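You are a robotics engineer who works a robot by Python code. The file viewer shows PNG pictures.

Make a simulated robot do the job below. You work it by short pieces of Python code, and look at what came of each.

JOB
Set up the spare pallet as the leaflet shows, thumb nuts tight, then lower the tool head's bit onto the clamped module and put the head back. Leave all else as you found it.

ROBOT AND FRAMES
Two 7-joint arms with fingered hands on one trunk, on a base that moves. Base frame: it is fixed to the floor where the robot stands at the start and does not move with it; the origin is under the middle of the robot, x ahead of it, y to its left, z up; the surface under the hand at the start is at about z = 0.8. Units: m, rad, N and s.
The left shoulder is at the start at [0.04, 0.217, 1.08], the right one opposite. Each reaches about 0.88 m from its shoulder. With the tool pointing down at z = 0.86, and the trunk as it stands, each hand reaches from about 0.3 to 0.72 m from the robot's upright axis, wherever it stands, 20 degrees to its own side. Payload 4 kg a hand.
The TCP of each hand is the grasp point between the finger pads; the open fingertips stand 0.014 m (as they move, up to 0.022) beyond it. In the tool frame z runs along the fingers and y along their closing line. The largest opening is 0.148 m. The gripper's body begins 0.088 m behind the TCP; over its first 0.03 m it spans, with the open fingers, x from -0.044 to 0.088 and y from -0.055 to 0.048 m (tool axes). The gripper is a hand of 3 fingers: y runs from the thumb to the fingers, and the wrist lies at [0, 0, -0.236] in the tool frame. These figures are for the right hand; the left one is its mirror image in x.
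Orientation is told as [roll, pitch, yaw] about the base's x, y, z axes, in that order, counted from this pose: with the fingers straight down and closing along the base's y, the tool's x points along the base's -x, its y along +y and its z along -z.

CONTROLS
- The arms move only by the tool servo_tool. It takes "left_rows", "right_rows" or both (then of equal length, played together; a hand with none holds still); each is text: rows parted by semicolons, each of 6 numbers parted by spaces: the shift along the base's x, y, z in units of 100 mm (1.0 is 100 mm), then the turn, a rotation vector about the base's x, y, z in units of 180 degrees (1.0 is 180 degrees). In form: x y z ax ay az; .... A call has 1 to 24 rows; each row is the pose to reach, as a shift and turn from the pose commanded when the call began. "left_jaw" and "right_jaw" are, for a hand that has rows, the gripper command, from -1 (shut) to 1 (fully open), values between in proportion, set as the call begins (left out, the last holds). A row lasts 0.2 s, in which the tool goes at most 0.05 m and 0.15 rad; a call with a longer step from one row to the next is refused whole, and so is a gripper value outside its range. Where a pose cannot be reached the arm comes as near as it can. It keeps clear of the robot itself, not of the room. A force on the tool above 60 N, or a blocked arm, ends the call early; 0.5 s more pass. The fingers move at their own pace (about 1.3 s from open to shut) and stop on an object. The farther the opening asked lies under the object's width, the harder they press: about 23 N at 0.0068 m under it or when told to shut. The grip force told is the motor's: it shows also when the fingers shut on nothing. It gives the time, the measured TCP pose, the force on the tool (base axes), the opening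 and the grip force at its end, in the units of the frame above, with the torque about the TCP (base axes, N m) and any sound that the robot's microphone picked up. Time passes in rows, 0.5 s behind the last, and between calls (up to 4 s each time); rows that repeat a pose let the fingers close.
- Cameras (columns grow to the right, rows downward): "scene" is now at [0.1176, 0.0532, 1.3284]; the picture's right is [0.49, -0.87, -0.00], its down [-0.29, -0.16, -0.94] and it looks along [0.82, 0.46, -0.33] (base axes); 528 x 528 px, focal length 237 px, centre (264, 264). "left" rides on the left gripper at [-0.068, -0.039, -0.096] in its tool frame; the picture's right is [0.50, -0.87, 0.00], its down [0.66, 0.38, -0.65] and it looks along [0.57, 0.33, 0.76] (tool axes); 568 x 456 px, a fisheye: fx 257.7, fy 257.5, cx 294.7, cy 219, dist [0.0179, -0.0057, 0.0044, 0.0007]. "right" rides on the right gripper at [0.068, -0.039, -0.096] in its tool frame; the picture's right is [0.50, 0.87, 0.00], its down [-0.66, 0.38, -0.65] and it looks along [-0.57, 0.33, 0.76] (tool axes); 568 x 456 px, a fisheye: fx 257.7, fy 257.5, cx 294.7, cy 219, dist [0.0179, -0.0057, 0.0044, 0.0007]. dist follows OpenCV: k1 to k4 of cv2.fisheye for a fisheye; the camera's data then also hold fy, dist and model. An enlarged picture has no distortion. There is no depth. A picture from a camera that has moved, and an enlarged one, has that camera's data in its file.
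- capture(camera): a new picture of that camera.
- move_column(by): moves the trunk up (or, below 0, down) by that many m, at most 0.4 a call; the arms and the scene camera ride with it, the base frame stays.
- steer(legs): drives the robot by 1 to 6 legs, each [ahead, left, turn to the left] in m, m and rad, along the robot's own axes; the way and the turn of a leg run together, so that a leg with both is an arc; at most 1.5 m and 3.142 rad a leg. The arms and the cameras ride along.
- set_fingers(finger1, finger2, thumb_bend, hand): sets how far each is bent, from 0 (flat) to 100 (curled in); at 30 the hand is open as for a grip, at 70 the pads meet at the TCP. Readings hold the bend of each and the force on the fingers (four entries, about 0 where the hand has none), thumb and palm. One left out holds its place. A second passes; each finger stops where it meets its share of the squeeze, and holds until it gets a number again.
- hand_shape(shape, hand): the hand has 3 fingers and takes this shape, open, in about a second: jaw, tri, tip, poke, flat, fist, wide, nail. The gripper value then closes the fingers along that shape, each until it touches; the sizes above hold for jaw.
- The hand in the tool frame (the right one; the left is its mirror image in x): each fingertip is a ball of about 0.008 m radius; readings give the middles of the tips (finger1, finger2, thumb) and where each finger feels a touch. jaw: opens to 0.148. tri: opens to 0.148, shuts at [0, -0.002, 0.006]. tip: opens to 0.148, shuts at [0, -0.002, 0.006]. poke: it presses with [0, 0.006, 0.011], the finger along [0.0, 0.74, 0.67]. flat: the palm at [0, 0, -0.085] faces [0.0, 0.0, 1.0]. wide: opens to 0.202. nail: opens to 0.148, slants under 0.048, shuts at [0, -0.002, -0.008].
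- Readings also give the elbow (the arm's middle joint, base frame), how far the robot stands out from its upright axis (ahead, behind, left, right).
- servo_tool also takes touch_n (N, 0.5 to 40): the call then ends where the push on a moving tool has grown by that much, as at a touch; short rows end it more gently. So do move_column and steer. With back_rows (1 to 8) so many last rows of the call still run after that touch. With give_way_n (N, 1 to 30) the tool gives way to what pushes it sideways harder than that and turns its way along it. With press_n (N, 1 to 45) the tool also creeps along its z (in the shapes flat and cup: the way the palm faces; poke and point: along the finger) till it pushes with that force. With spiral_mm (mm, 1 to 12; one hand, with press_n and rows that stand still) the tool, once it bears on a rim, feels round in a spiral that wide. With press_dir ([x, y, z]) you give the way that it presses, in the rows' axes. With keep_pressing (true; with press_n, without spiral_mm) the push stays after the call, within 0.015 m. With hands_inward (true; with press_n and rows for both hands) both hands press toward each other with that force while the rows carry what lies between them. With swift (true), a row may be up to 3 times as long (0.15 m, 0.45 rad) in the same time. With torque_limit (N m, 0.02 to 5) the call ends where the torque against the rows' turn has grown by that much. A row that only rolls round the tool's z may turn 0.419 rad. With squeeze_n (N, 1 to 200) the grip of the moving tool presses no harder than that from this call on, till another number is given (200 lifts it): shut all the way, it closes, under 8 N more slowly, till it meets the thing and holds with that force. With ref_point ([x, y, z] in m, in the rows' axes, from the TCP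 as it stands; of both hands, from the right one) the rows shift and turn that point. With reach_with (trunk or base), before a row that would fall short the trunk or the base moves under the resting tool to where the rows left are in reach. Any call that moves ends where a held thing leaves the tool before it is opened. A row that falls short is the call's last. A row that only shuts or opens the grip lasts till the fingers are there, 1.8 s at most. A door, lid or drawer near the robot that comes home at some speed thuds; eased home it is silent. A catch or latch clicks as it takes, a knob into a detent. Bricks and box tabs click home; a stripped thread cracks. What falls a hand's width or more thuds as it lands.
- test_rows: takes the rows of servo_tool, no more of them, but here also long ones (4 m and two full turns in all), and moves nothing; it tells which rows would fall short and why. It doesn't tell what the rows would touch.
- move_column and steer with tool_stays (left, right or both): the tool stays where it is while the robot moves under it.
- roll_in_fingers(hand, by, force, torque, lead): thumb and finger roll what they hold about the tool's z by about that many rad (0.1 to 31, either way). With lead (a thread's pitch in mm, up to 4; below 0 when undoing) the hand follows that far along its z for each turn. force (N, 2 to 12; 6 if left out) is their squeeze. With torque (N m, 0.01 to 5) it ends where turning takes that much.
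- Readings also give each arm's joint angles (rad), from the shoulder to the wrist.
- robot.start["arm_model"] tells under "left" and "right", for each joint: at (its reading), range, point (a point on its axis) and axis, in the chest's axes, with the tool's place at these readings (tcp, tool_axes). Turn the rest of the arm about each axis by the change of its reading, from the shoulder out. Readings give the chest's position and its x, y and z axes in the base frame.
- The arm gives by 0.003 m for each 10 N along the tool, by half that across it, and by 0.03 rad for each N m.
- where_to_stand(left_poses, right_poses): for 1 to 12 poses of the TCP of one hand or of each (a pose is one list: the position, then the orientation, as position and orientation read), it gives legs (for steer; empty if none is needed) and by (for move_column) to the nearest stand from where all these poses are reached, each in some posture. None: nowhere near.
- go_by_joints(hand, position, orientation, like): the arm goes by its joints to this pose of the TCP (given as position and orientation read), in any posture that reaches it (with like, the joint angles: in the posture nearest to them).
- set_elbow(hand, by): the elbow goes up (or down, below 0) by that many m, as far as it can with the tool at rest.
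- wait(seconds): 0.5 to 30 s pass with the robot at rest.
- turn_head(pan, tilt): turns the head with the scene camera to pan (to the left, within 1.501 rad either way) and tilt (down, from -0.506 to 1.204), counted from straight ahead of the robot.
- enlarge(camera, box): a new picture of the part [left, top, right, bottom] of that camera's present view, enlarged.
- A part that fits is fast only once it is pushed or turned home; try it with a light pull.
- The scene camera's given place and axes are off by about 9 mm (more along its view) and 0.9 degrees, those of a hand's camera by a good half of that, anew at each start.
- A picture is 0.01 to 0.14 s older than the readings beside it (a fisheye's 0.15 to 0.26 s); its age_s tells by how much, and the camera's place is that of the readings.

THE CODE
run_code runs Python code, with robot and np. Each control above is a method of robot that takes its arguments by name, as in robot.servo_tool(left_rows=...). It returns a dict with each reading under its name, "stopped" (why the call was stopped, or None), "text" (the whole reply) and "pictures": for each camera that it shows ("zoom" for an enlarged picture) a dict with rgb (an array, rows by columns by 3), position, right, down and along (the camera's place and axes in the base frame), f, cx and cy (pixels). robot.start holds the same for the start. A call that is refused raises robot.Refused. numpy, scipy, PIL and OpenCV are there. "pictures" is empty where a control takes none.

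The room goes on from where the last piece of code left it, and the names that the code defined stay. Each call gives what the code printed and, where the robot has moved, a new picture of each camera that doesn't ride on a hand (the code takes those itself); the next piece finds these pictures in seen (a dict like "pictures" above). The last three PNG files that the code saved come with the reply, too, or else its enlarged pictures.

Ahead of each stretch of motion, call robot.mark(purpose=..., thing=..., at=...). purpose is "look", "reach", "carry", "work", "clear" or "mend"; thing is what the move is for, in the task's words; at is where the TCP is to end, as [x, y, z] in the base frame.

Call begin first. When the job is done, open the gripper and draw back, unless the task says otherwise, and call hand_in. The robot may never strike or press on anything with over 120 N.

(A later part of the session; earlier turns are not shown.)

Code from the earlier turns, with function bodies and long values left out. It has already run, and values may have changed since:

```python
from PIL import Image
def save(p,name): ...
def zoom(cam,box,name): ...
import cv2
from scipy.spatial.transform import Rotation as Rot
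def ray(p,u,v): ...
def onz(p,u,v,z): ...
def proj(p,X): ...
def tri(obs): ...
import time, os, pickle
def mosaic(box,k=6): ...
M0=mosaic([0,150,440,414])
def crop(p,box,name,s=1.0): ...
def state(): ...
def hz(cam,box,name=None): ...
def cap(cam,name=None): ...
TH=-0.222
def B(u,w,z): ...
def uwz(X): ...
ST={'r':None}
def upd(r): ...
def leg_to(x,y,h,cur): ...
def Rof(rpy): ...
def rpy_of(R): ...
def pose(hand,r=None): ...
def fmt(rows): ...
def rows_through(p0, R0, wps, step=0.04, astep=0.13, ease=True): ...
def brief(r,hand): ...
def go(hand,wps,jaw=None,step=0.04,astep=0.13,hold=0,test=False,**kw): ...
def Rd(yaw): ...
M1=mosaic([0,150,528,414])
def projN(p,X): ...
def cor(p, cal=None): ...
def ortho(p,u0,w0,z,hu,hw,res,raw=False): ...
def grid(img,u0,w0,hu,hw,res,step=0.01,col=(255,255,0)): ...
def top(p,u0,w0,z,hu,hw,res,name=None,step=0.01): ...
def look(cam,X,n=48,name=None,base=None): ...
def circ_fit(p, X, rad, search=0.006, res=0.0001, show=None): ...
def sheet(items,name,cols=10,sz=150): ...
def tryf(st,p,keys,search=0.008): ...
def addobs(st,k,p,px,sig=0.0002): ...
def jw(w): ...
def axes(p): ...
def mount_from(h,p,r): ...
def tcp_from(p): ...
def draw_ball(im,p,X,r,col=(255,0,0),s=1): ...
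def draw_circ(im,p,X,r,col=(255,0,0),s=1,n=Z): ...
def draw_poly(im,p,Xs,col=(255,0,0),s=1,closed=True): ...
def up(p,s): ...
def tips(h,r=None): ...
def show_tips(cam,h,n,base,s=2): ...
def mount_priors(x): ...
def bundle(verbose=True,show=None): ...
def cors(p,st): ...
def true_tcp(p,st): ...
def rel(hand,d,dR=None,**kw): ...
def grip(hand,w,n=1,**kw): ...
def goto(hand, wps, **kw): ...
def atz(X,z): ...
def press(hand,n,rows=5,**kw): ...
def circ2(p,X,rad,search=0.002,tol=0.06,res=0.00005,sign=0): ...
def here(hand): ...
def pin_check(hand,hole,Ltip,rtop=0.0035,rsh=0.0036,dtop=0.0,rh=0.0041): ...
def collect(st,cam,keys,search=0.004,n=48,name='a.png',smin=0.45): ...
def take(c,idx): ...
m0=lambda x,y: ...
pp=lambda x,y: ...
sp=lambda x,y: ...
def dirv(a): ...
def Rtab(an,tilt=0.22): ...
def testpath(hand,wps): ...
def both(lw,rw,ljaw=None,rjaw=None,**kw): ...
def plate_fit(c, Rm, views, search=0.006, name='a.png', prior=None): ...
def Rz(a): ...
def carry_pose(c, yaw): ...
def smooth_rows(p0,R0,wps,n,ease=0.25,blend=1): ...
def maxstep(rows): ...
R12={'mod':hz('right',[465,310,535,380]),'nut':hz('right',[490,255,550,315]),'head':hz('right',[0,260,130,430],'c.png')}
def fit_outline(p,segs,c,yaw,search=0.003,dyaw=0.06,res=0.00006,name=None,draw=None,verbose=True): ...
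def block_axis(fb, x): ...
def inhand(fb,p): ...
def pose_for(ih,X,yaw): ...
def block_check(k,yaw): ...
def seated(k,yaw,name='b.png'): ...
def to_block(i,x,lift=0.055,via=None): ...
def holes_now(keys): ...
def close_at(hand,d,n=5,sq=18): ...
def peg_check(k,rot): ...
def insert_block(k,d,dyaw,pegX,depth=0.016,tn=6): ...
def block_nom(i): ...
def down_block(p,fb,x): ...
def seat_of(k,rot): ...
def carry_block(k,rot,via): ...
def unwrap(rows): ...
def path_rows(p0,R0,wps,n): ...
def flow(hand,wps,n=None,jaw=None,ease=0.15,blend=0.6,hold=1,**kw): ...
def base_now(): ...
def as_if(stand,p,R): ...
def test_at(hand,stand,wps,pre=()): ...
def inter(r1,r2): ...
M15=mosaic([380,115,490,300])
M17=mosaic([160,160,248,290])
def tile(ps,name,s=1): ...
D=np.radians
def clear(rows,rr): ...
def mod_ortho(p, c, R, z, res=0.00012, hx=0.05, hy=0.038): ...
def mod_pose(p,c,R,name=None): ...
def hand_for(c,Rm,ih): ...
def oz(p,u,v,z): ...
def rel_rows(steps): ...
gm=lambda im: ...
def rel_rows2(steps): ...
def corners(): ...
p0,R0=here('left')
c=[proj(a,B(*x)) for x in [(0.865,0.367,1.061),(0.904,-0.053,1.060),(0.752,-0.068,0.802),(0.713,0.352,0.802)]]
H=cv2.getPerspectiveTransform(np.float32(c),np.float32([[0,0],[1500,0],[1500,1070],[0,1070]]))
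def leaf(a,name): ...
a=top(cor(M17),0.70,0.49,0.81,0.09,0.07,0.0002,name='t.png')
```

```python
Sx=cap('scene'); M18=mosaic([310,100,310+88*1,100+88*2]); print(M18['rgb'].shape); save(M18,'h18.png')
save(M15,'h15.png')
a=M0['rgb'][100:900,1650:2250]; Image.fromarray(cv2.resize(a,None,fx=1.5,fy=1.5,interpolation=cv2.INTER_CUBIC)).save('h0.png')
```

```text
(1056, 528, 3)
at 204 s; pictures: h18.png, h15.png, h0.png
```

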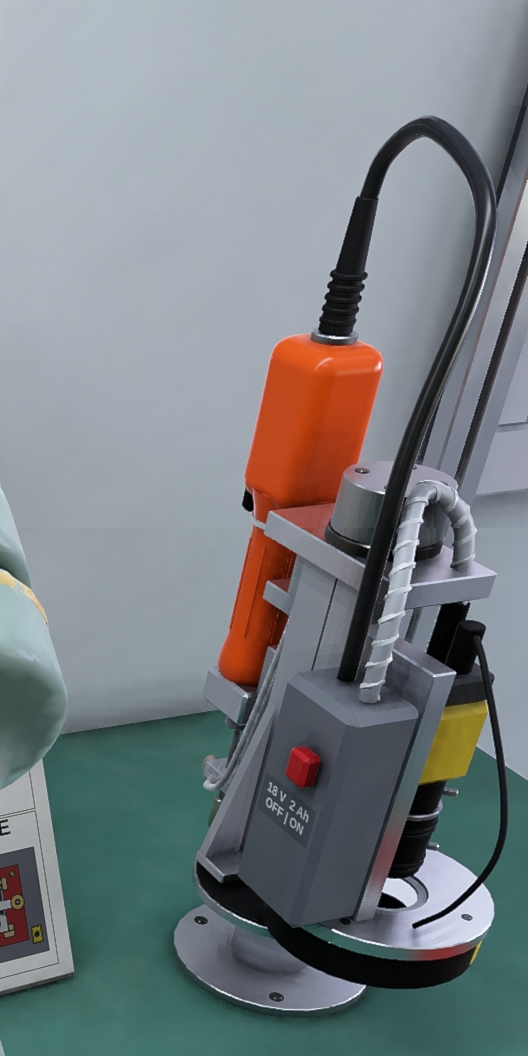

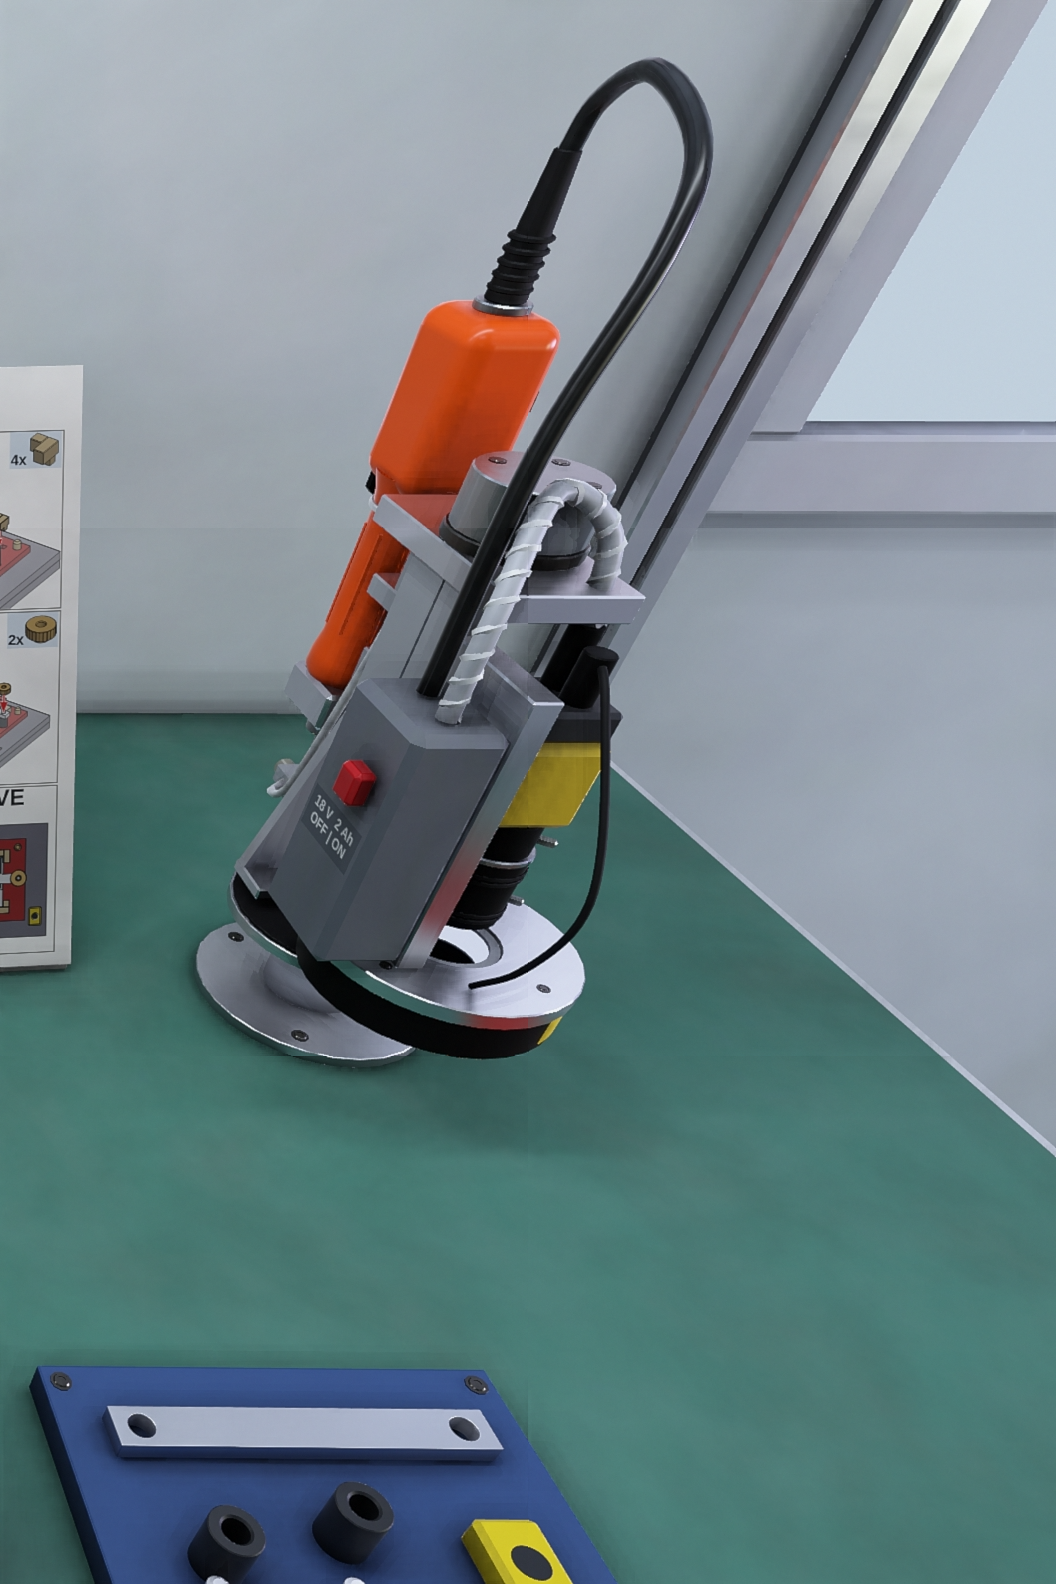

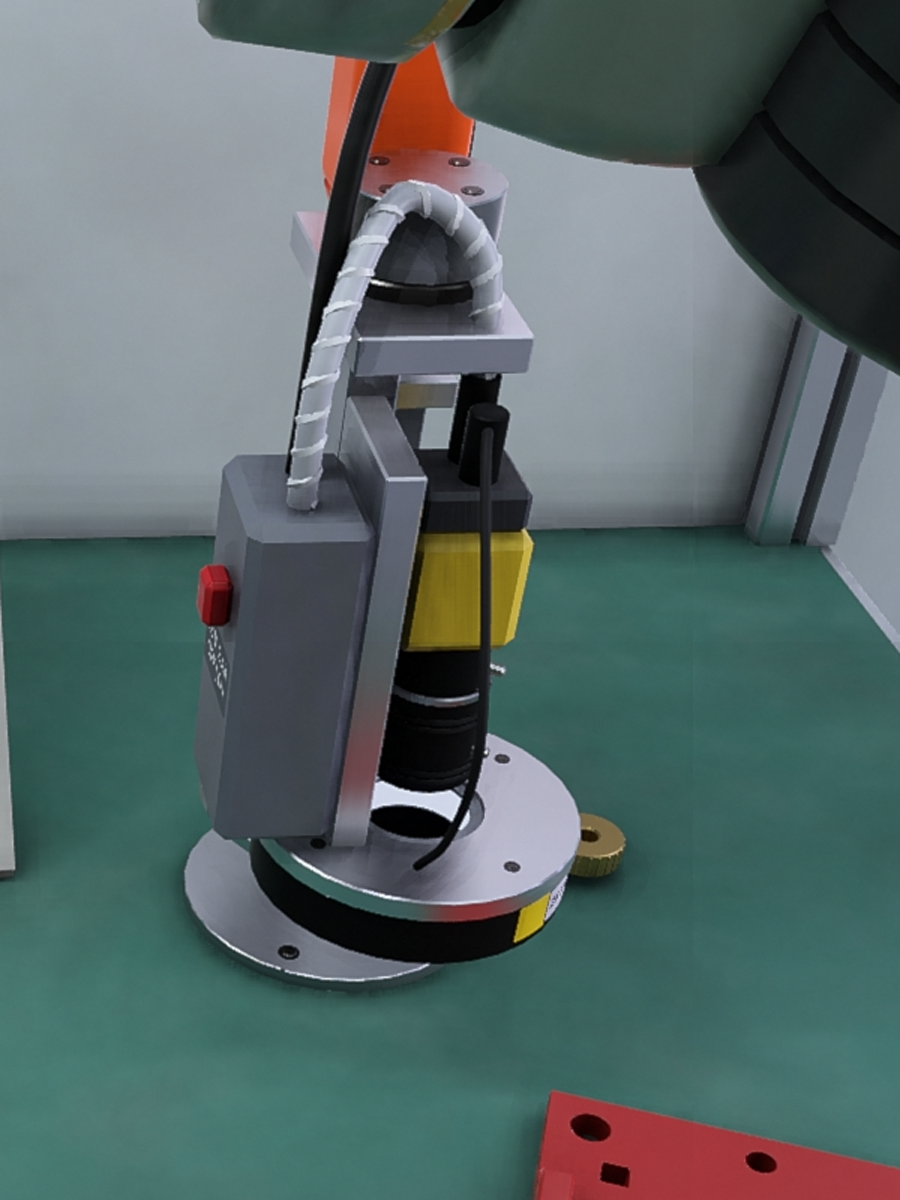

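```python
NL=B(0.7325,0.4782,0.813)
robot.mark(purpose='reach',thing='thumb nut',at=[float(x) for x in atz(NL,0.816)])
r=upd(robot.hand_shape(shape='tip',hand='left')); brief(r,'left'); print(r['left_fingertips'],r['left_bend'])
pl=cap('left','now_left.png')
wps=[(B(0.60,0.40,0.915),Rd(D(50))),(atz(NL,0.885)+B(-0.02,-0.005,0),Rd(D(64))),(atz(NL,0.852),Rd(D(65)),0.025)]
testpath('left',wps+[(atz(NL,0.815),Rd(D(65)))])
```

```text
t 204.5 stop: None | left uwz [0.4862 0.1766 0.9112] rpy [-0.004, 0.004, 0.302] F [-0.6, -0.4, -1.1] M [-0.01, 0.01, 0.0] w 0.1468 g 0.1 ff [0.0, 0.0, 0.0, 0.1, 0.0, 0.0]
[[-0.0704, 0.0419, 0.0057], [0.07, 0.0397, 0.0058], [0.0006, -0.0827, 0.0066]] [30.0, 30.0, 31.0]
Traceback (most recent call last):
  File "code144", line 6, in <module>
    testpath('left',wps+[(atz(NL,0.815),Rd(D(65)))])
    ~~~~~~~~^^^^^^^^^^^^^^^^^^^^^^^^^^^^^^^^^^^^^^^^
  File "code47", line 22, in testpath
    p0,R0=here(hand); rows=[list((np.array(p)-p0)*10)+list(Rot.from_matrix(R@R0.T).as_rotvec()/np.pi) for p,R in wps]
                                                                                                          ^^^
ValueError: too many values to unpack (expected 2)
at 205 s; pictures: scene, now_left.png
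```

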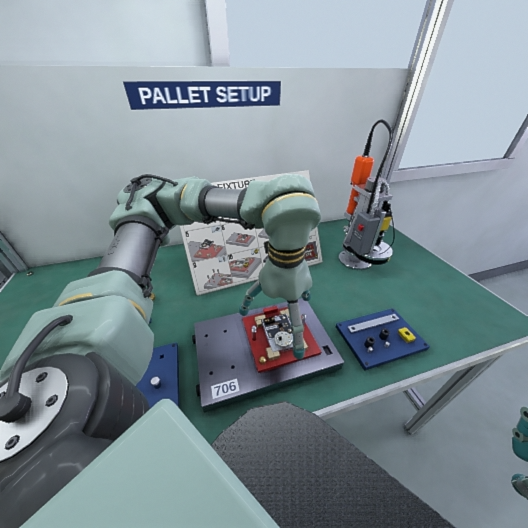

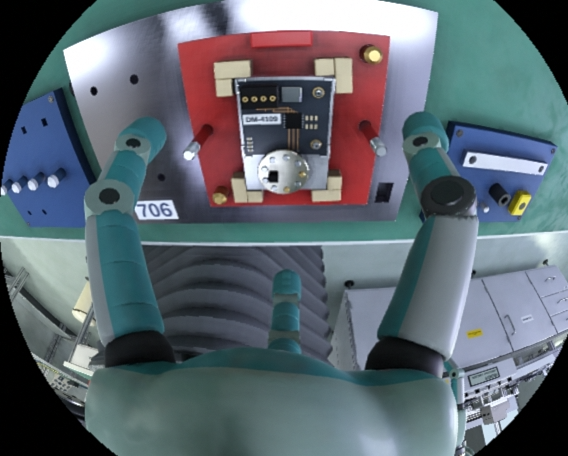

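```python
V20={}
base=cap('left')
for k,X,n in [('st1',B(0.5,0.234,0.86),45),('st2',B(0.502,0.119,0.86),45),('pocket',B(0.44,0.09,0.826),40),('rtray',B(0.44,-0.06,0.82),60),('pins',B(0.465,0.50,0.83),50),('mod',B(0.498,0.177,0.85),70)]:
    V20['L'+k]=look('left',X,n=n,base=base)
base=cap('scene')
for k,X,n in [('st1',B(0.5,0.234,0.86),22),('st2',B(0.502,0.119,0.86),22),('pocket',B(0.44,0.09,0.826),22),('rtray',B(0.44,-0.06,0.82),44),('mod',B(0.498,0.177,0.85),44)]:
    V20['S'+k]=look('scene',X,n=n,base=base)
V20['Shead']=M18
def testpath(hand,wps):
    p0,R0=here(hand); rows=[];Rp=R0
    for w_ in wps:
        Rp=Rp if w_[1] is None else w_[1]
        rows.append(list((np.array(w_[0])-p0)*10)+list(Rot.from_matrix(Rp@R0.T).as_rotvec()/np.pi))
    tx=robot.test_rows(**{hand+'_rows':fmt(unwrap(rows))})['text'].split('\n')[0]; print(tx); return tx.startswith('every')
if testpath('left',wps+[(atz(NL,0.815),Rd(D(65)))]):
    r=flow('left',wps,jaw=jw(0.040)); print(r['left_fingertips'])
    Ln1=look('left',NL,n=60,name='t.png'); pl=cap('left','now_left.png')
    zs=look('scene',NL,n=30,name='modS.png')
```

```text
every row is in reach
t 207.6 stop: None | left uwz [0.7338 0.4797 0.8519] rpy [0.004, -0.004, 0.912] F [0.4, 0.1, -0.5] M [-0.01, -0.01, -0.03] w 0.0393 g 0.0 ff [0.0, 0.1, 0.1, 0.0, 0.0, 0.0]
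    ["left joints allow a turn about the tool's z of: [2.967, -3.491]"]
   rows 11 cam-tcp [733.4 478.8 851.5] aim [732.5 478.2 852. ]
[[-0.0241, 0.014, 0.0063], [0.0239, 0.0147, 0.0065], [-0.0005, -0.0286, 0.0056]]
at 208 s; pictures: scene, t.png, now_left.png, modS.png
```

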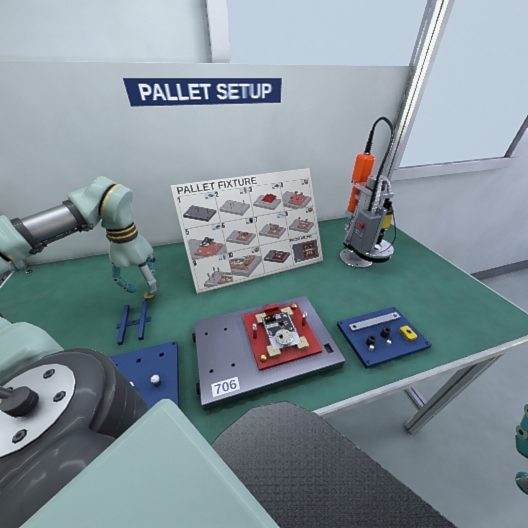

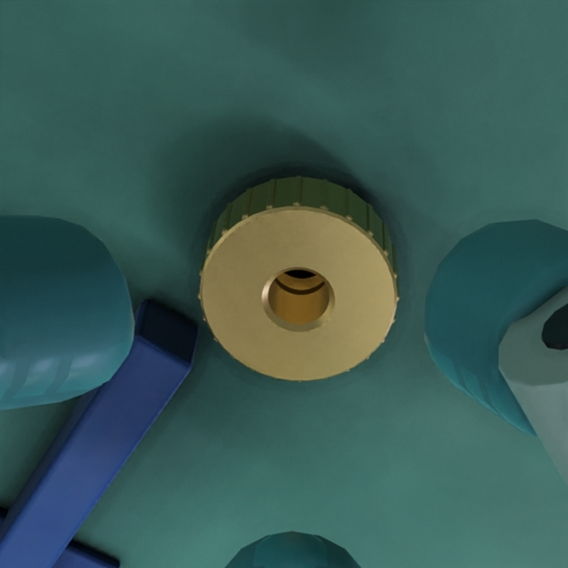

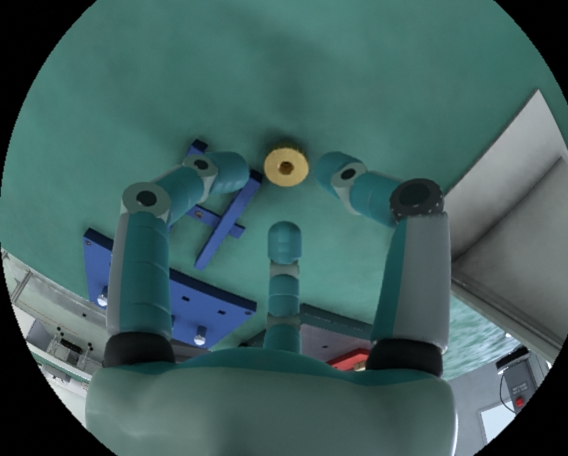

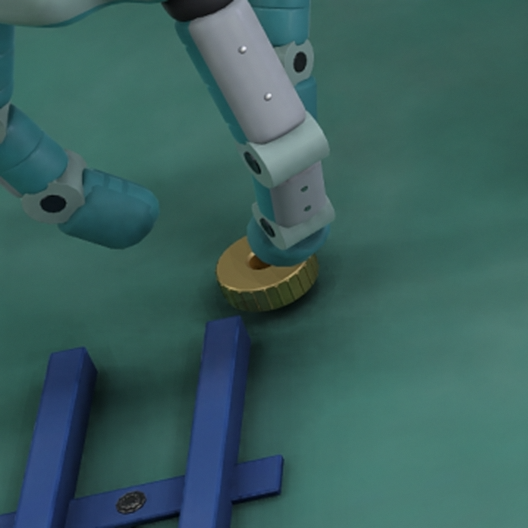

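```python
Xs=onz(cor(M17),*proj(cor(M17),B(0.7365,0.480,0.81)),0.8135)
X,e=tri([(cor(Ln1),299,297.5),(cor(M17),*proj(cor(M17),B(0.7365,0.480,0.81)))]); print(uwz(X),e)
for z in (0.8095,0.8115,0.8135):
    Xh=onz(cor(Ln1),299,297.5,z); f_=circ2(cor(Ln1),Xh,0.0133,search=0.001,tol=0.1); print(z,uwz(f_['X']),f_['r'],f_['s'])
f_=circ2(cor(M17),Xs,0.0133,search=0.0015,tol=0.1); print('scene',uwz(f_['X']),f_['r'],f_['s'])
t,R=tcp_from(Ln1); print(uwz(t),uwz(cor(Ln1)['position']))
Sl=mosaic([160,160,160+88*2,160+88*2]); leaf(cor(Sl),'leaf15.png'); V20['Sleaf']=Sl
```

```text
[0.7336 0.4781 0.8127] [0.0006, 0.0006]
0.8095 [0.7319 0.4766 0.8095] 0.014186666666666669 0.8470827341079712
0.8115 [0.7328 0.4769 0.8115] 0.013743333333333335 0.8653653264045715
0.8135 [0.734  0.4777 0.8135] 0.013743333333333335 0.8561609983444214
scene [0.7333 0.4785 0.8135] 0.013743333333333335 0.7311127185821533
[0.733  0.4779 0.8511] [0.8027 0.5182 0.9531]
at 208 s; pictures: leaf15.png
```

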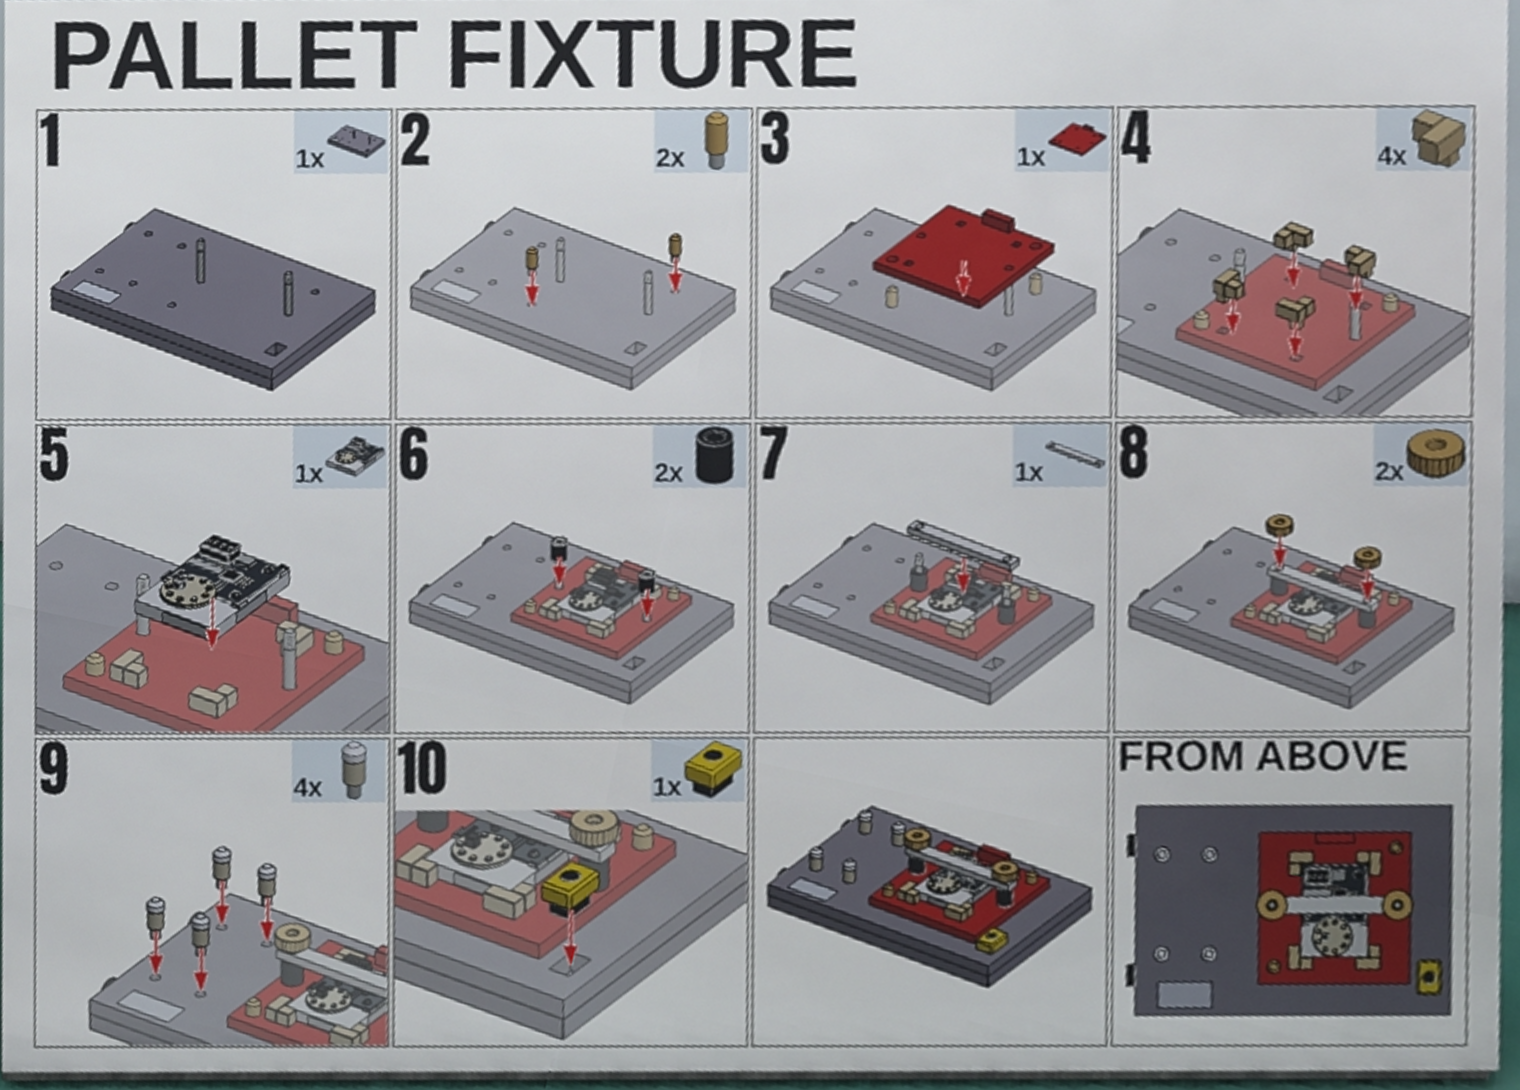

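```python
p0,R0=here('left'); tg=p0+B(0,-0.0007,0)
r=goto('left',[(atz(tg,0.826),Rd(D(65)),0.014),(atz(tg,0.8165),None,0.005)])
if abs(r['left_force'][2])<3:
    r=close_at('left',B(0,0,0),n=4,sq=12); print(r['left_fingertips'])
Ln2=look('left',NL,n=70,name='t.png'); zs=look('scene',NL,n=24,name='modS.png')
```

```text
t 208.8 stop: None | left uwz [0.732  0.478  0.8172] rpy [-0.004, 0.004, 0.913] F [-0.5, 0.3, -0.8] M [0.0, -0.02, -0.01] w 0.0393 g 0.0 ff [0.0, 0.0, 0.0, 0.0, 0.0, 0.0]
    ["left joints allow a turn about the tool's z of: [2.967, -3.491]"]
   cam-tcp [731.9 477.7 817.6] [-0.0046  0.0034  1.1352] aim [733.4 478.1 816.5]
t 210.1 stop: None | left uwz [0.7318 0.4783 0.8171] rpy [-0.004, 0.004, 0.915] F [-0.2, -0.1, 1.1] M [0.0, -0.01, 0.01] w 0.0235 g 8.4 ff [9.4, 9.4, 0.0, 0.0, 9.4, 0.0]
    ["left joints allow a turn about the tool's z of: [2.967, -3.491]"]
[[-0.0119, 0.0082, 0.0071], [0.0113, 0.0068, 0.0053], [0.0001, -0.0142, 0.0056]]
[[-0.0168, 0.01, 0.0058], [0.0161, 0.0083, 0.0056], [-0.0001, -0.0186, 0.0052]]
at 210 s; pictures: scene, t.png, modS.png
```

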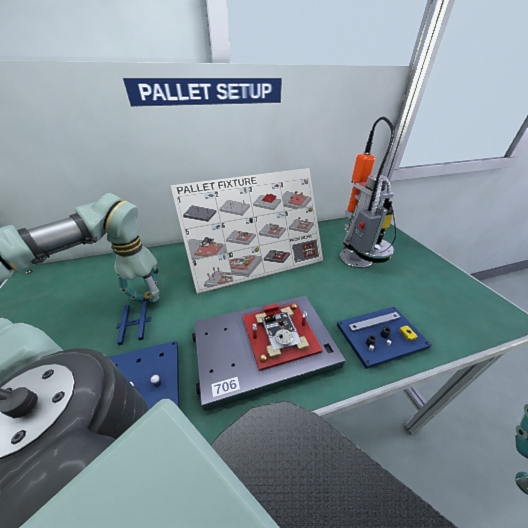

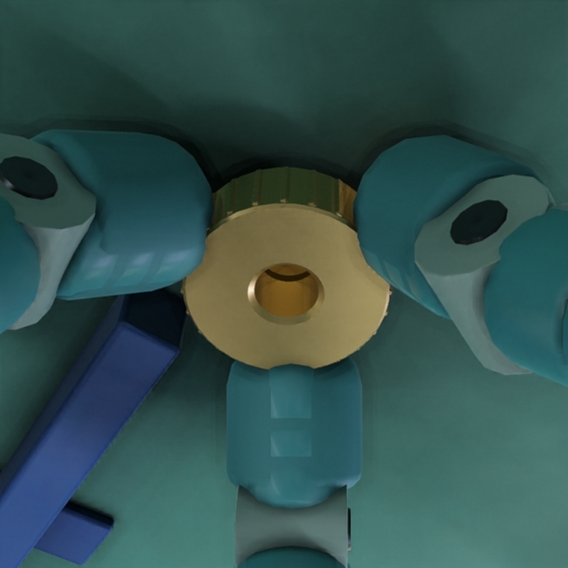

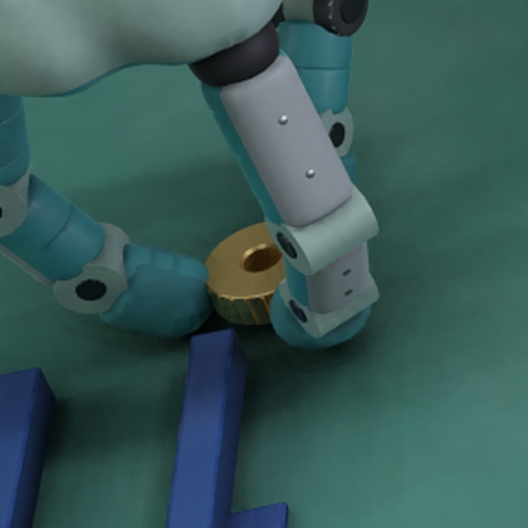

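```python
def m0(x,y): return (cor(M0),1650+x/1.5,100+y/1.5)
c15=cors(M15,'S15'); c18=cor(M18)
HP={}
for k,ob in dict(
  plateFR=[m0(533,338),(c15,645,596),(c18,495,571)],
  plateBL=[m0(293,212),(c15,384,495),(c18,269,511)],
  sideplateFR=[m0(427,478),(c15,562,703),(c18,455,671)],
  screwRing=[m0(512,867),(c15,544,989),(c18,467,917)],
  screwBase=[m0(288,952),(c15,299,1036),(c18,276,996)],
  cable_in=[m0(418,865),(c15,472,986),(c18,416,925)],
  batFL=[m0(262,542),(c15,431,748),(c18,360,725)],
  batBot=[m0(226,838),(c15,325,961),(c18,300,925)],
  flScrewBL=[m0(379,161),(c15,498,461),(c18,362,470)],
  flScrewBR=[m0(459,162),(c15,561,463),(c18,415,470)],
  switch=[m0(208,597),(c15,348,785),(c18,298,768)],
  ).items():
    X,e=tri(ob); HP[k]=X; print(k,(uwz(X)*1e3).round(1),e)
print('nut',(uwz(onz(*m0(588,834),0.8127))*1e3).round(1))
Image.fromarray(np.hstack([R12['head']['rgb'],R12['h1']['rgb'],R12['h2']['rgb']])).save('t.png'); print(uwz(R12['head']['position']))
```

```text
plateFR [ 688.8 -203.8 1043.1] [0.001, 0.0004, 0.0009]
plateBL [ 785.  -150.9 1043.7] [0.0001, 0.0005, 0.0004]
sideplateFR [ 660.1 -170.8 1012.7] [0.0003, 0.0001, 0.0004]
screwRing [ 645.8 -215.4  881.2] [0.0002, 0.0002, 0.0003]
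screwBase [ 696.7 -160.9  804.4] [0.0002, 0.0003, 0.0005]
cable_in [ 645.5 -184.6  882.7] [0.0, 0.0002, 0.0002]
batFL [ 653.9 -124.   996.2] [0.0005, 0.0009, 0.0009]
batBot [ 654.2 -123.8  888.6] [0.0002, 0.0004, 0.0006]
flScrewBL [ 746.9 -166.7 1073.8] [0.0001, 0.0003, 0.0003]
flScrewBR [ 740.7 -189.  1074.8] [0.0005, 0.0012, 0.0012]
switch [ 673.6 -113.7  966.1] [0.0001, 0.0003, 0.0004]
nut [ 752.7 -284.8  812.7]
[0.5153 0.1828 1.0301]
at 210 s; pictures: t.png
```

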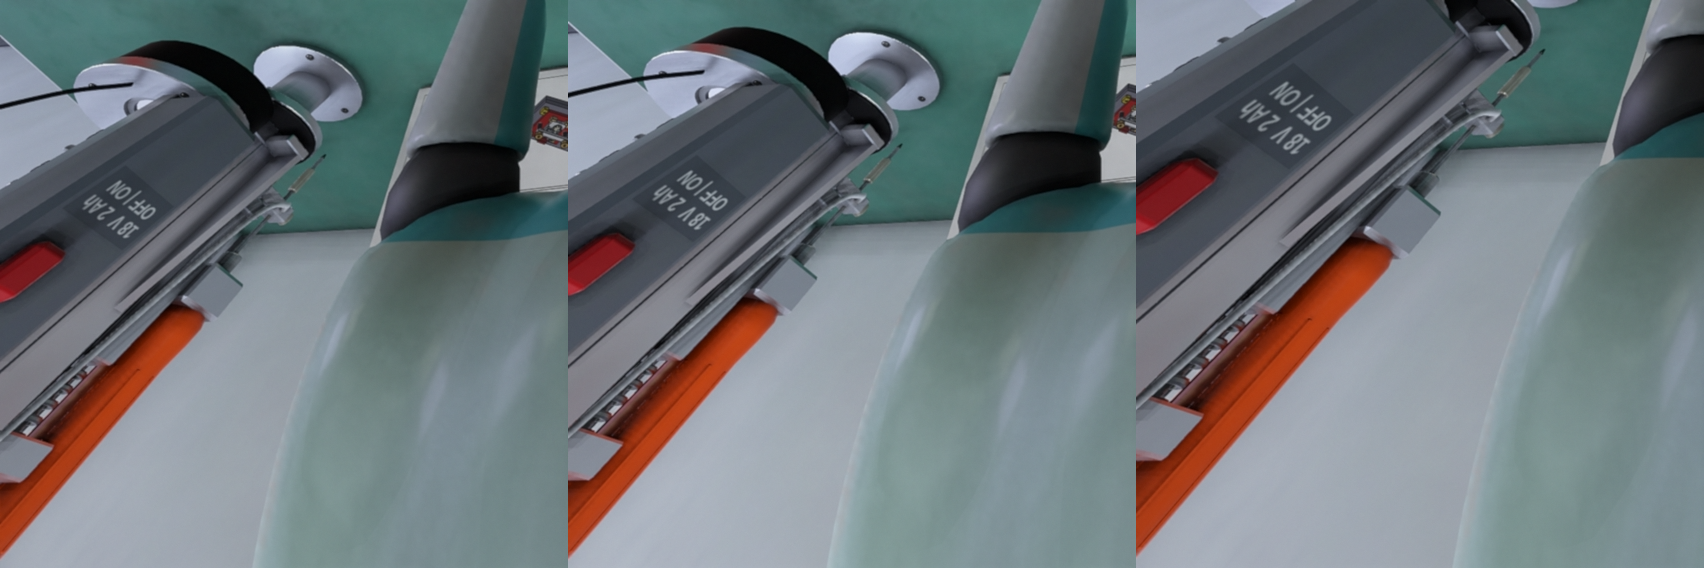

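```python
def T(u,w,z,ps): return (B(u/1e3,w/1e3,z/1e3),Rd(D(ps)))
for stand in [(0.07,-0.02,0.2),(0.07,0.02,0.25),(0.07,0.04,0.3),(0.075,0.0,0.1)]:
    th=np.degrees(stand[2])
    print('R',end=' '); test_at('right',stand,[T(440,-60,900,th),T(425,-8,825,th),T(500,234,900,th+20),T(500,234,850,th+20),T(475,-60,820,th),T(502,119,850,th),T(424,-111,825,th),T(440,90,840,th),T(600,-280,900,30),T(753,-285,880,40),T(753,-285,816,40)])
    print('L',end=' '); test_at('left',stand,[T(520,400,930,th+30),T(500,234,880,th+30),T(465,440,835,th+30),T(465,577,835,th+30),T(546,292,850,th+30),T(455,292,850,th+30)])
```

```text
R (0.07, -0.02, 0.2) every row is in reach
L (0.07, -0.02, 0.2) every row is in reach
R (0.07, 0.02, 0.25) every row is in reach
L (0.07, 0.02, 0.25) every row is in reach
R (0.07, 0.04, 0.3) right hand would fall short: row 7 (row 7: joint 4 at its end (1 is at the shoulder); short by 0.022 m and 0.0 rad; another posture of the arm reaches the last pose; with reach_with the robot looks for a place from which the rows are in reach)
L (0.07, 0.04, 0.3) every row is in reach
R (0.075, 0.0, 0.1) every row is in reach
L (0.075, 0.0, 0.1) every row is in reach
at 210 s; pictures: scene
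```

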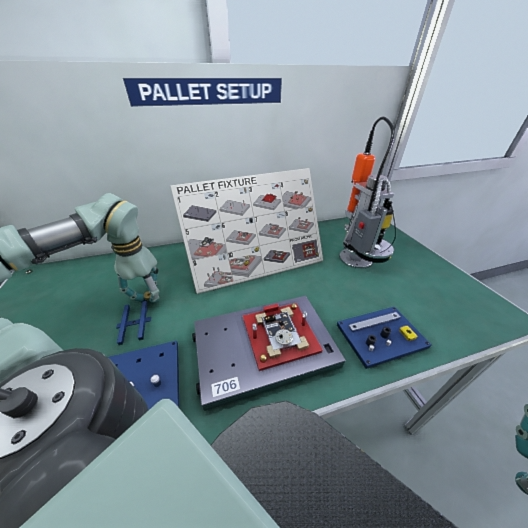

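```python
p0,R0=here('left')
robot.mark(purpose='carry',thing='thumb nut',at=[float(x) for x in B(0.356,0.44,0.935)])
r=flow('left',[(p0+B(0,0,0.035),None,0.022),(B(0.68,0.41,0.91),Rd(D(55))),(B(0.62,0.32,0.935),Rd(D(45)))],hold=0)
print(r['left_fingertips'])
if r['left_gripper_width']>0.02 and r['left_grip_force']>4:
    c=B(0.073,0.0,0); leg=leg_to(c[0],c[1],TH+0.12,ST['r']['robot x, y, heading']); print(leg)
    robot.mark(purpose='reach',thing='spacer',at=[float(x) for x in B(0.45,-0.115,0.911)])
    r=upd(robot.steer(legs=[leg])); brief(r,'left'); brief(r,'right')
    b,h=base_now(); print(uwz(b),h-TH)
    robot.mark(purpose='look',thing='pallet',at=[float(x) for x in r['right_position']])
    r=upd(robot.turn_head(pan=0.05,tilt=0.70)); print(r['clock'],r['head pan, tilt'])
```

```text
t 212.1 stop: None | left uwz [0.621  0.3212 0.9346] rpy [0.004, 0.0, 0.565] F [0.1, 0.0, -0.8] M [0.0, 0.06, 0.01] w 0.0243 g 8.3 ff [8.6, 8.1, 0.0, 0.0, 8.1, 0.1]
    ["left joints allow a turn about the tool's z of: [2.967, -2.967]"]
   rows 7 cam-tcp [620.8 321.6 934.7] aim [620. 320. 935.]
[[-0.0168, 0.01, 0.0058], [0.0161, 0.0083, 0.0056], [0.0002, -0.0197, 0.0053]]
[0.12738238305100494, -0.3458479649835184, 1.0979999999999999]
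t 215.6 stop: None | left uwz [0.3327 0.457  0.9349] rpy [0.006, 0.002, 1.67] F [-1.4, 0.2, -0.7] M [0.0, -0.02, 0.03] w 0.0243 g 8.3 ff [7.9, 7.9, 0.0, 0.1, 8.1, 0.0]
t 215.6 stop: None | right uwz [ 0.4528 -0.1115  0.9121] rpy [0.003, 0.001, -0.097] F [-0.2, -0.1, 0.0] M [0.0, -0.03, -0.01] w 0.0275 g 0.1 ff [0.0, 0.0, 0.0, 0.0, 0.0, 0.0]
[0.0719 0.0011 0.    ] 0.126
217.1 [0.051, 0.702]
at 217 s; pictures: scene
```

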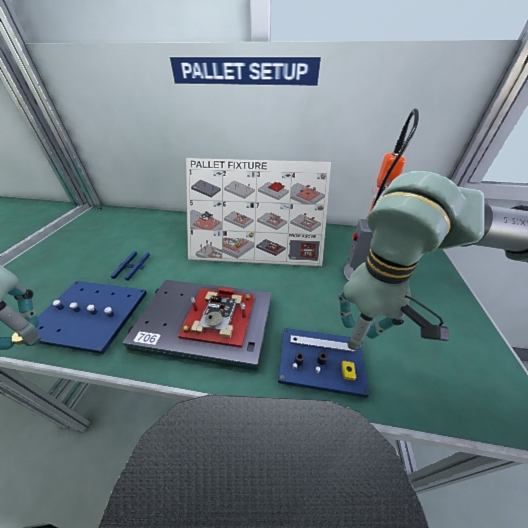

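```python
V21={}
base=cap('scene')
for k,X,n in [('st1',B(0.5,0.234,0.86),22),('st2',B(0.502,0.119,0.86),22),('pocket',B(0.44,0.09,0.826),22),('rtray',B(0.44,-0.06,0.82),46),('mod',B(0.498,0.177,0.85),44),('pins',B(0.465,0.50,0.83),44),('holes',B(0.5,0.314,0.826),44)]:
    V21['S'+k]=look('scene',X,n=n,base=base)
base=cap('right','now_right.png')
V21['Rrtray']=look('right',B(0.44,-0.05,0.82),n=110,base=base,name='a.png')
save(V21['Srtray'],'b.png')
a=top(cor(V21['Srtray']),0.445,-0.06,0.8125,0.055,0.085,0.00016,name='t.png')
print(r['right_joint angles'])
```

```text
[1.67, 0.726, -1.379, 2.279, -2.075, 2.124, 2.421]
at 217 s; pictures: a.png, b.png, t.png
```

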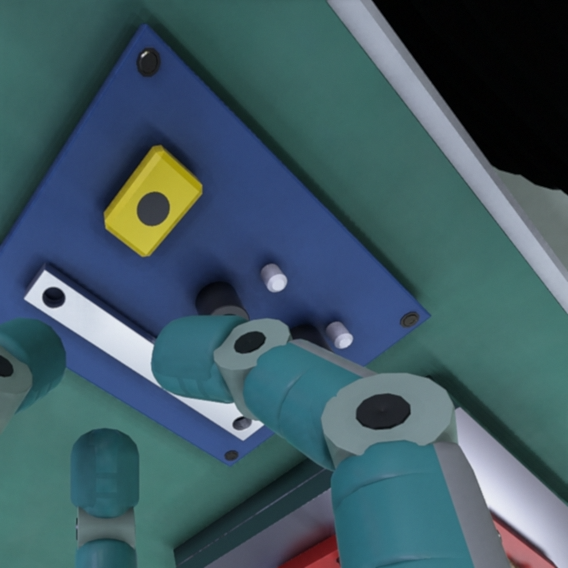

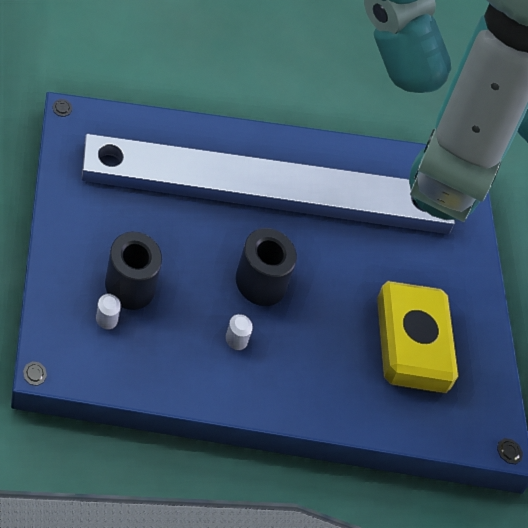

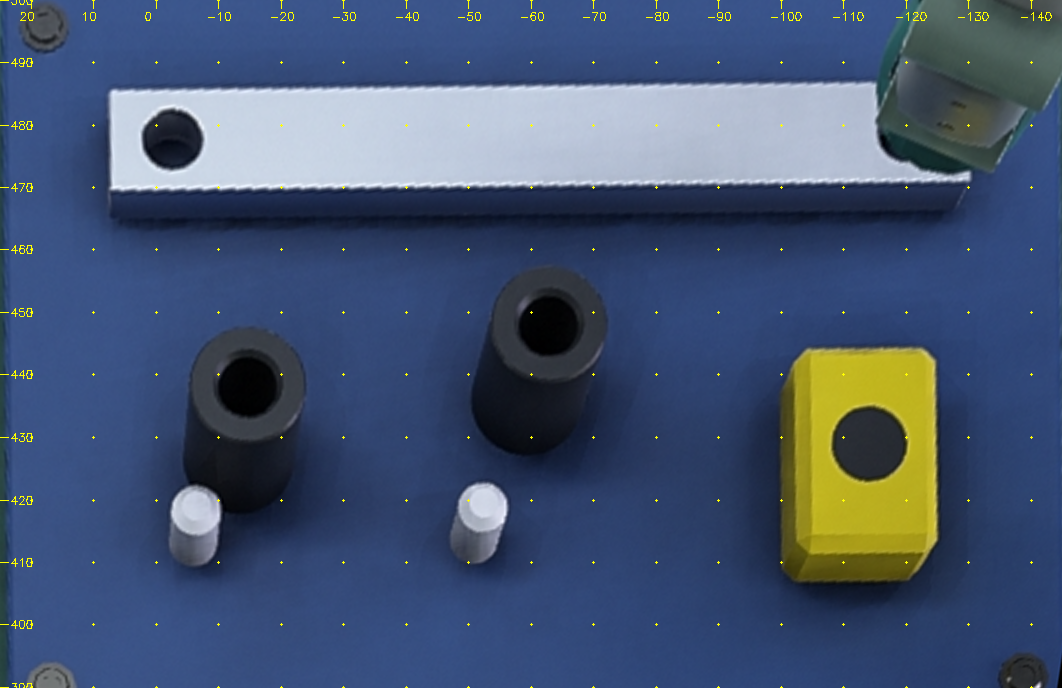

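```python
print(robot.start['arm_model']['right']['at'],robot.start['arm_model']['right']['axis'][-1])
for ps in [60,90,120]:
    print(ps,end=' '); testpath('right',[T(436,-59,880,ps/2),T(436,-59,836,ps),T(427,-13,836,ps),T(502,119,900,ps),T(500,234,858,ps)])
SP=[]
for (u,w) in [(0.4384,-0.0146),(0.448,-0.063)]:
    px=proj(cor(V21['Srtray']),B(u,w,0.8125)); X=onz(cor(V21['Srtray']),*px,0.835)
    obs=[(cor(V21['Srtray']),*px)]
    for q in (cor(V20['Srtray']),cors(M15,'S15')):
        f_=circ2(q,X,0.0088,search=0.003,tol=0.06); obs.append((q,*f_['px'])); print('  ',uwz(f_['X']),round(f_['r'],4),round(f_['s'],2))
    X,e=tri(obs); SP.append(X); print((uwz(X)*1e3).round(1),e)
Image.fromarray(np.hstack([V21['Sst1']['rgb'],V21['Sst2']['rgb'],V21['Smod']['rgb']])).save('t.png')
```

```text
[1.93243, 0.25866, -1.47882, 1.62473, -1.95128, 2.14222, 2.2431] [0.0066, 0.0032, -1.0]
60 every row is in reach
90 every row is in reach
120 every row is in reach
   [ 0.4267 -0.0129  0.835 ] 0.0084 0.83
   [ 0.4261 -0.0126  0.835 ] 0.0088 0.84
[426.7 -13.1 834.2] [0.0002, 0.0004, 0.0002]
   [ 0.4356 -0.0585  0.835 ] 0.0088 0.79
   [ 0.4353 -0.0586  0.835 ] 0.0088 0.83
[436.  -59.4 833.8] [0.0002, 0.0002, 0.0]
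at 217 s; pictures: scene, t.png
```

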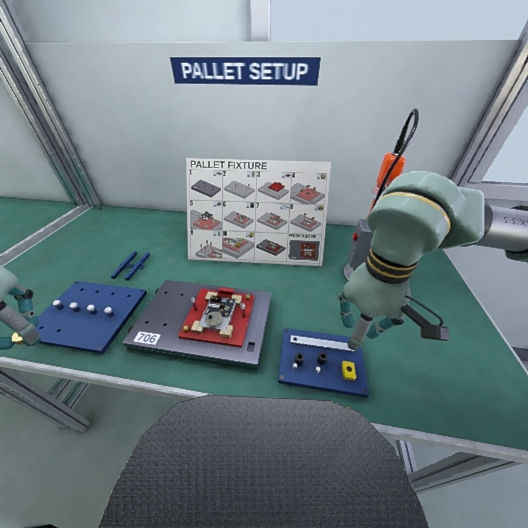

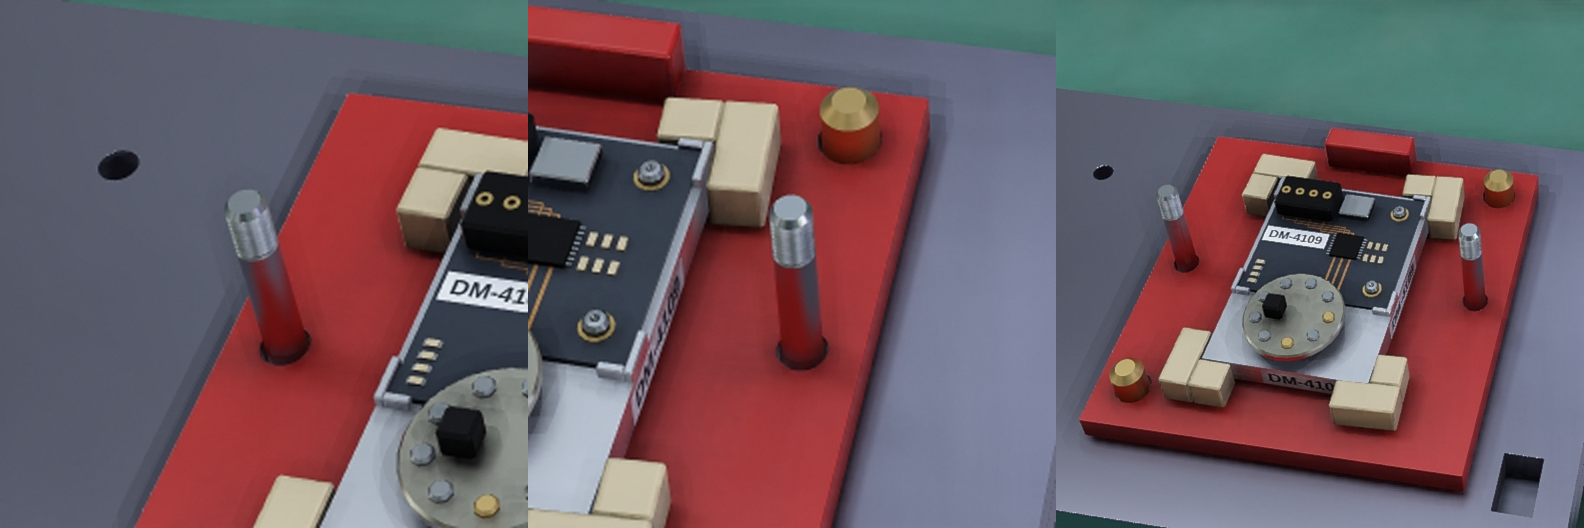

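```python
tg=atz(SP[1],0.8365)
robot.mark(purpose='reach',thing='spacer',at=[float(x) for x in tg])
r=flow('right',[(atz(tg,0.872)+B(0.001,-0.004,0),Rd(D(62))),(tg,Rd(D(66)),0.018)],swift=True)
Rs=look('right',SP[1],n=70,name='a.png'); t,R=tcp_from(Rs)
f_=circ2(cor(Rs),atz(SP[1],0.834),0.0088,search=0.004,tol=0.08); print((uwz(f_['X'])*1e3).round(1),f_['r'],f_['s'],(uwz(t)*1e3).round(1))
zs=look('scene',SP[1],n=36,name='b.png')
```

```text
t 218.9 stop: None | right uwz [ 0.4375 -0.0623  0.8368] rpy [0.006, 0.005, 0.933] F [-1.0, 0.9, -0.1] M [0.0, -0.01, 0.02] w 0.0275 g 0.0 ff [0.0, 0.0, 0.1, 0.0, 0.0, 0.0]
    ["right joints allow a turn about the tool's z of: [1.92, -4.887]"]
   rows 7 cam-tcp [436.4 -61.5 836.1] aim [436.  -59.4 836.5]
[435.5 -61.8 834. ] 0.008565333333333335 0.8505749702453613 [435.4 -60.7 835.4]
at 219 s; pictures: scene, a.png, b.png
```

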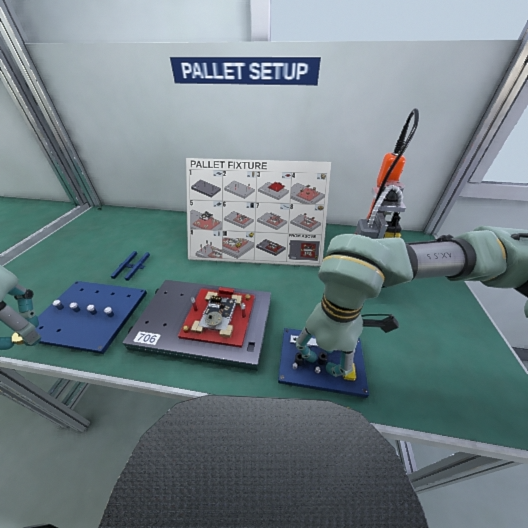

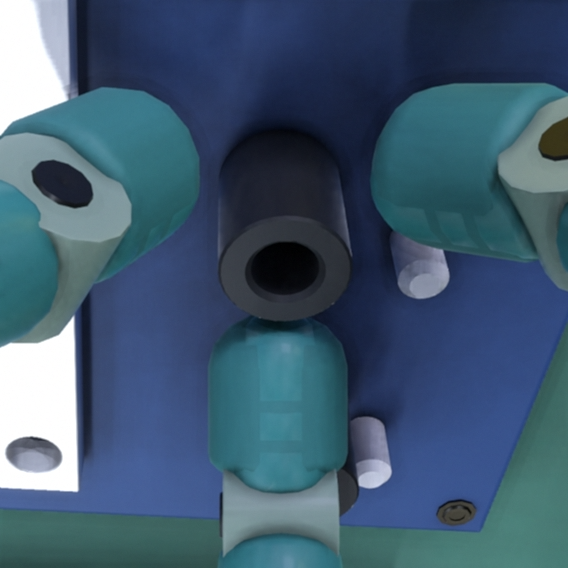

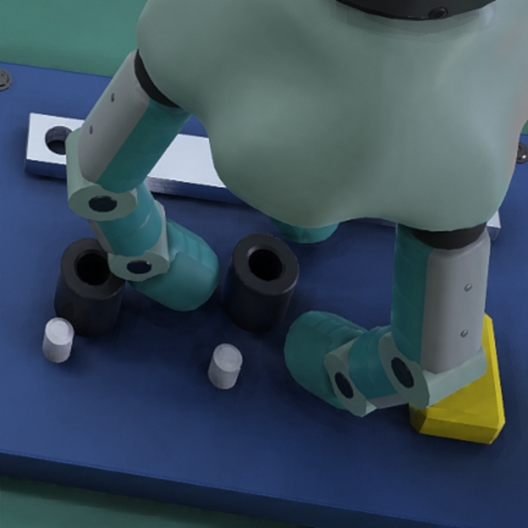

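```python
r=close_at('right',B(0,0.0005,0),n=4,sq=12); print(r['right_fingertips'])
Rs=look('right',SP[1],n=70); t,R=tcp_from(Rs)
f_=circ2(cor(Rs),atz(SP[1],0.834),0.0088,search=0.004,tol=0.08); print((uwz(f_['X'])*1e3).round(1),f_['r'],f_['s'],(uwz(t)*1e3).round(1))
ST1=B(0.5005,0.2344,0.8785); ST2=B(0.5018,0.1189,0.8785)
if 0.008<r['right_gripper_width']<0.02 and r['right_grip_force']>4:
    p0,R0=here('right')
    robot.mark(purpose='carry',thing='spacer',at=[float(x) for x in atz(ST1,0.859)])
    r=flow('right',[(p0+B(0,0,0.035),None,0.025),(B(0.46,0.02,0.925),Rd(D(80))),(atz(ST1,0.928)+B(-0.004,-0.025,0),Rd(D(100))),(atz(ST1,0.910),Rd(D(102)),0.02)])
    Rs=look('right',atz(ST1,0.885),n=70,name='a.png'); zs=look('scene',atz(ST1,0.885),n=26,name='b.png')
    zt=look('scene',SP[0],n=24); f_=circ2(cor(zt),SP[0],0.0088,search=0.004); print('sp1',(uwz(f_['X'])*1e3).round(1),f_['s'])
```

```text
t 220.6 stop: None | right uwz [ 0.4376 -0.0602  0.8361] rpy [0.002, 0.004, 0.933] F [-0.1, 0.9, 0.4] M [0.01, -0.01, 0.0] w 0.0145 g 12.1 ff [10.4, 10.5, 0.0, 0.0, 9.3, 0.0]
    ["right joints allow a turn about the tool's z of: [1.92, -4.887]"]
[[0.0071, 0.0041, 0.0055], [-0.008, 0.0052, 0.0064], [0.0001, -0.0094, 0.005]]
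[[0.0117, 0.0061, 0.0063], [-0.0133, 0.0067, 0.0058], [-0.0001, -0.0136, 0.0052]]
[437.  -58.7 834. ] 0.0088 0.8525435924530029 [436.7 -58.9 834.6]
t 223.3 stop: None | right uwz [0.5021 0.2332 0.9077] rpy [0.0, -0.004, 1.552] F [-0.2, -0.1, 0.1] M [0.0, -0.03, -0.02] w 0.0146 g 11.8 ff [11.5, 11.9, 0.1, 0.0, 9.8, 0.0]
    ["right joints allow a turn about the tool's z of: [2.618, -3.665]"]
   rows 10 cam-tcp [501.8 233.7 907.5] aim [500.5 234.4 910. ]
sp1 [426.4 -13.2 834.2] 0.8651466369628906
at 223 s; pictures: scene, a.png, b.png
```

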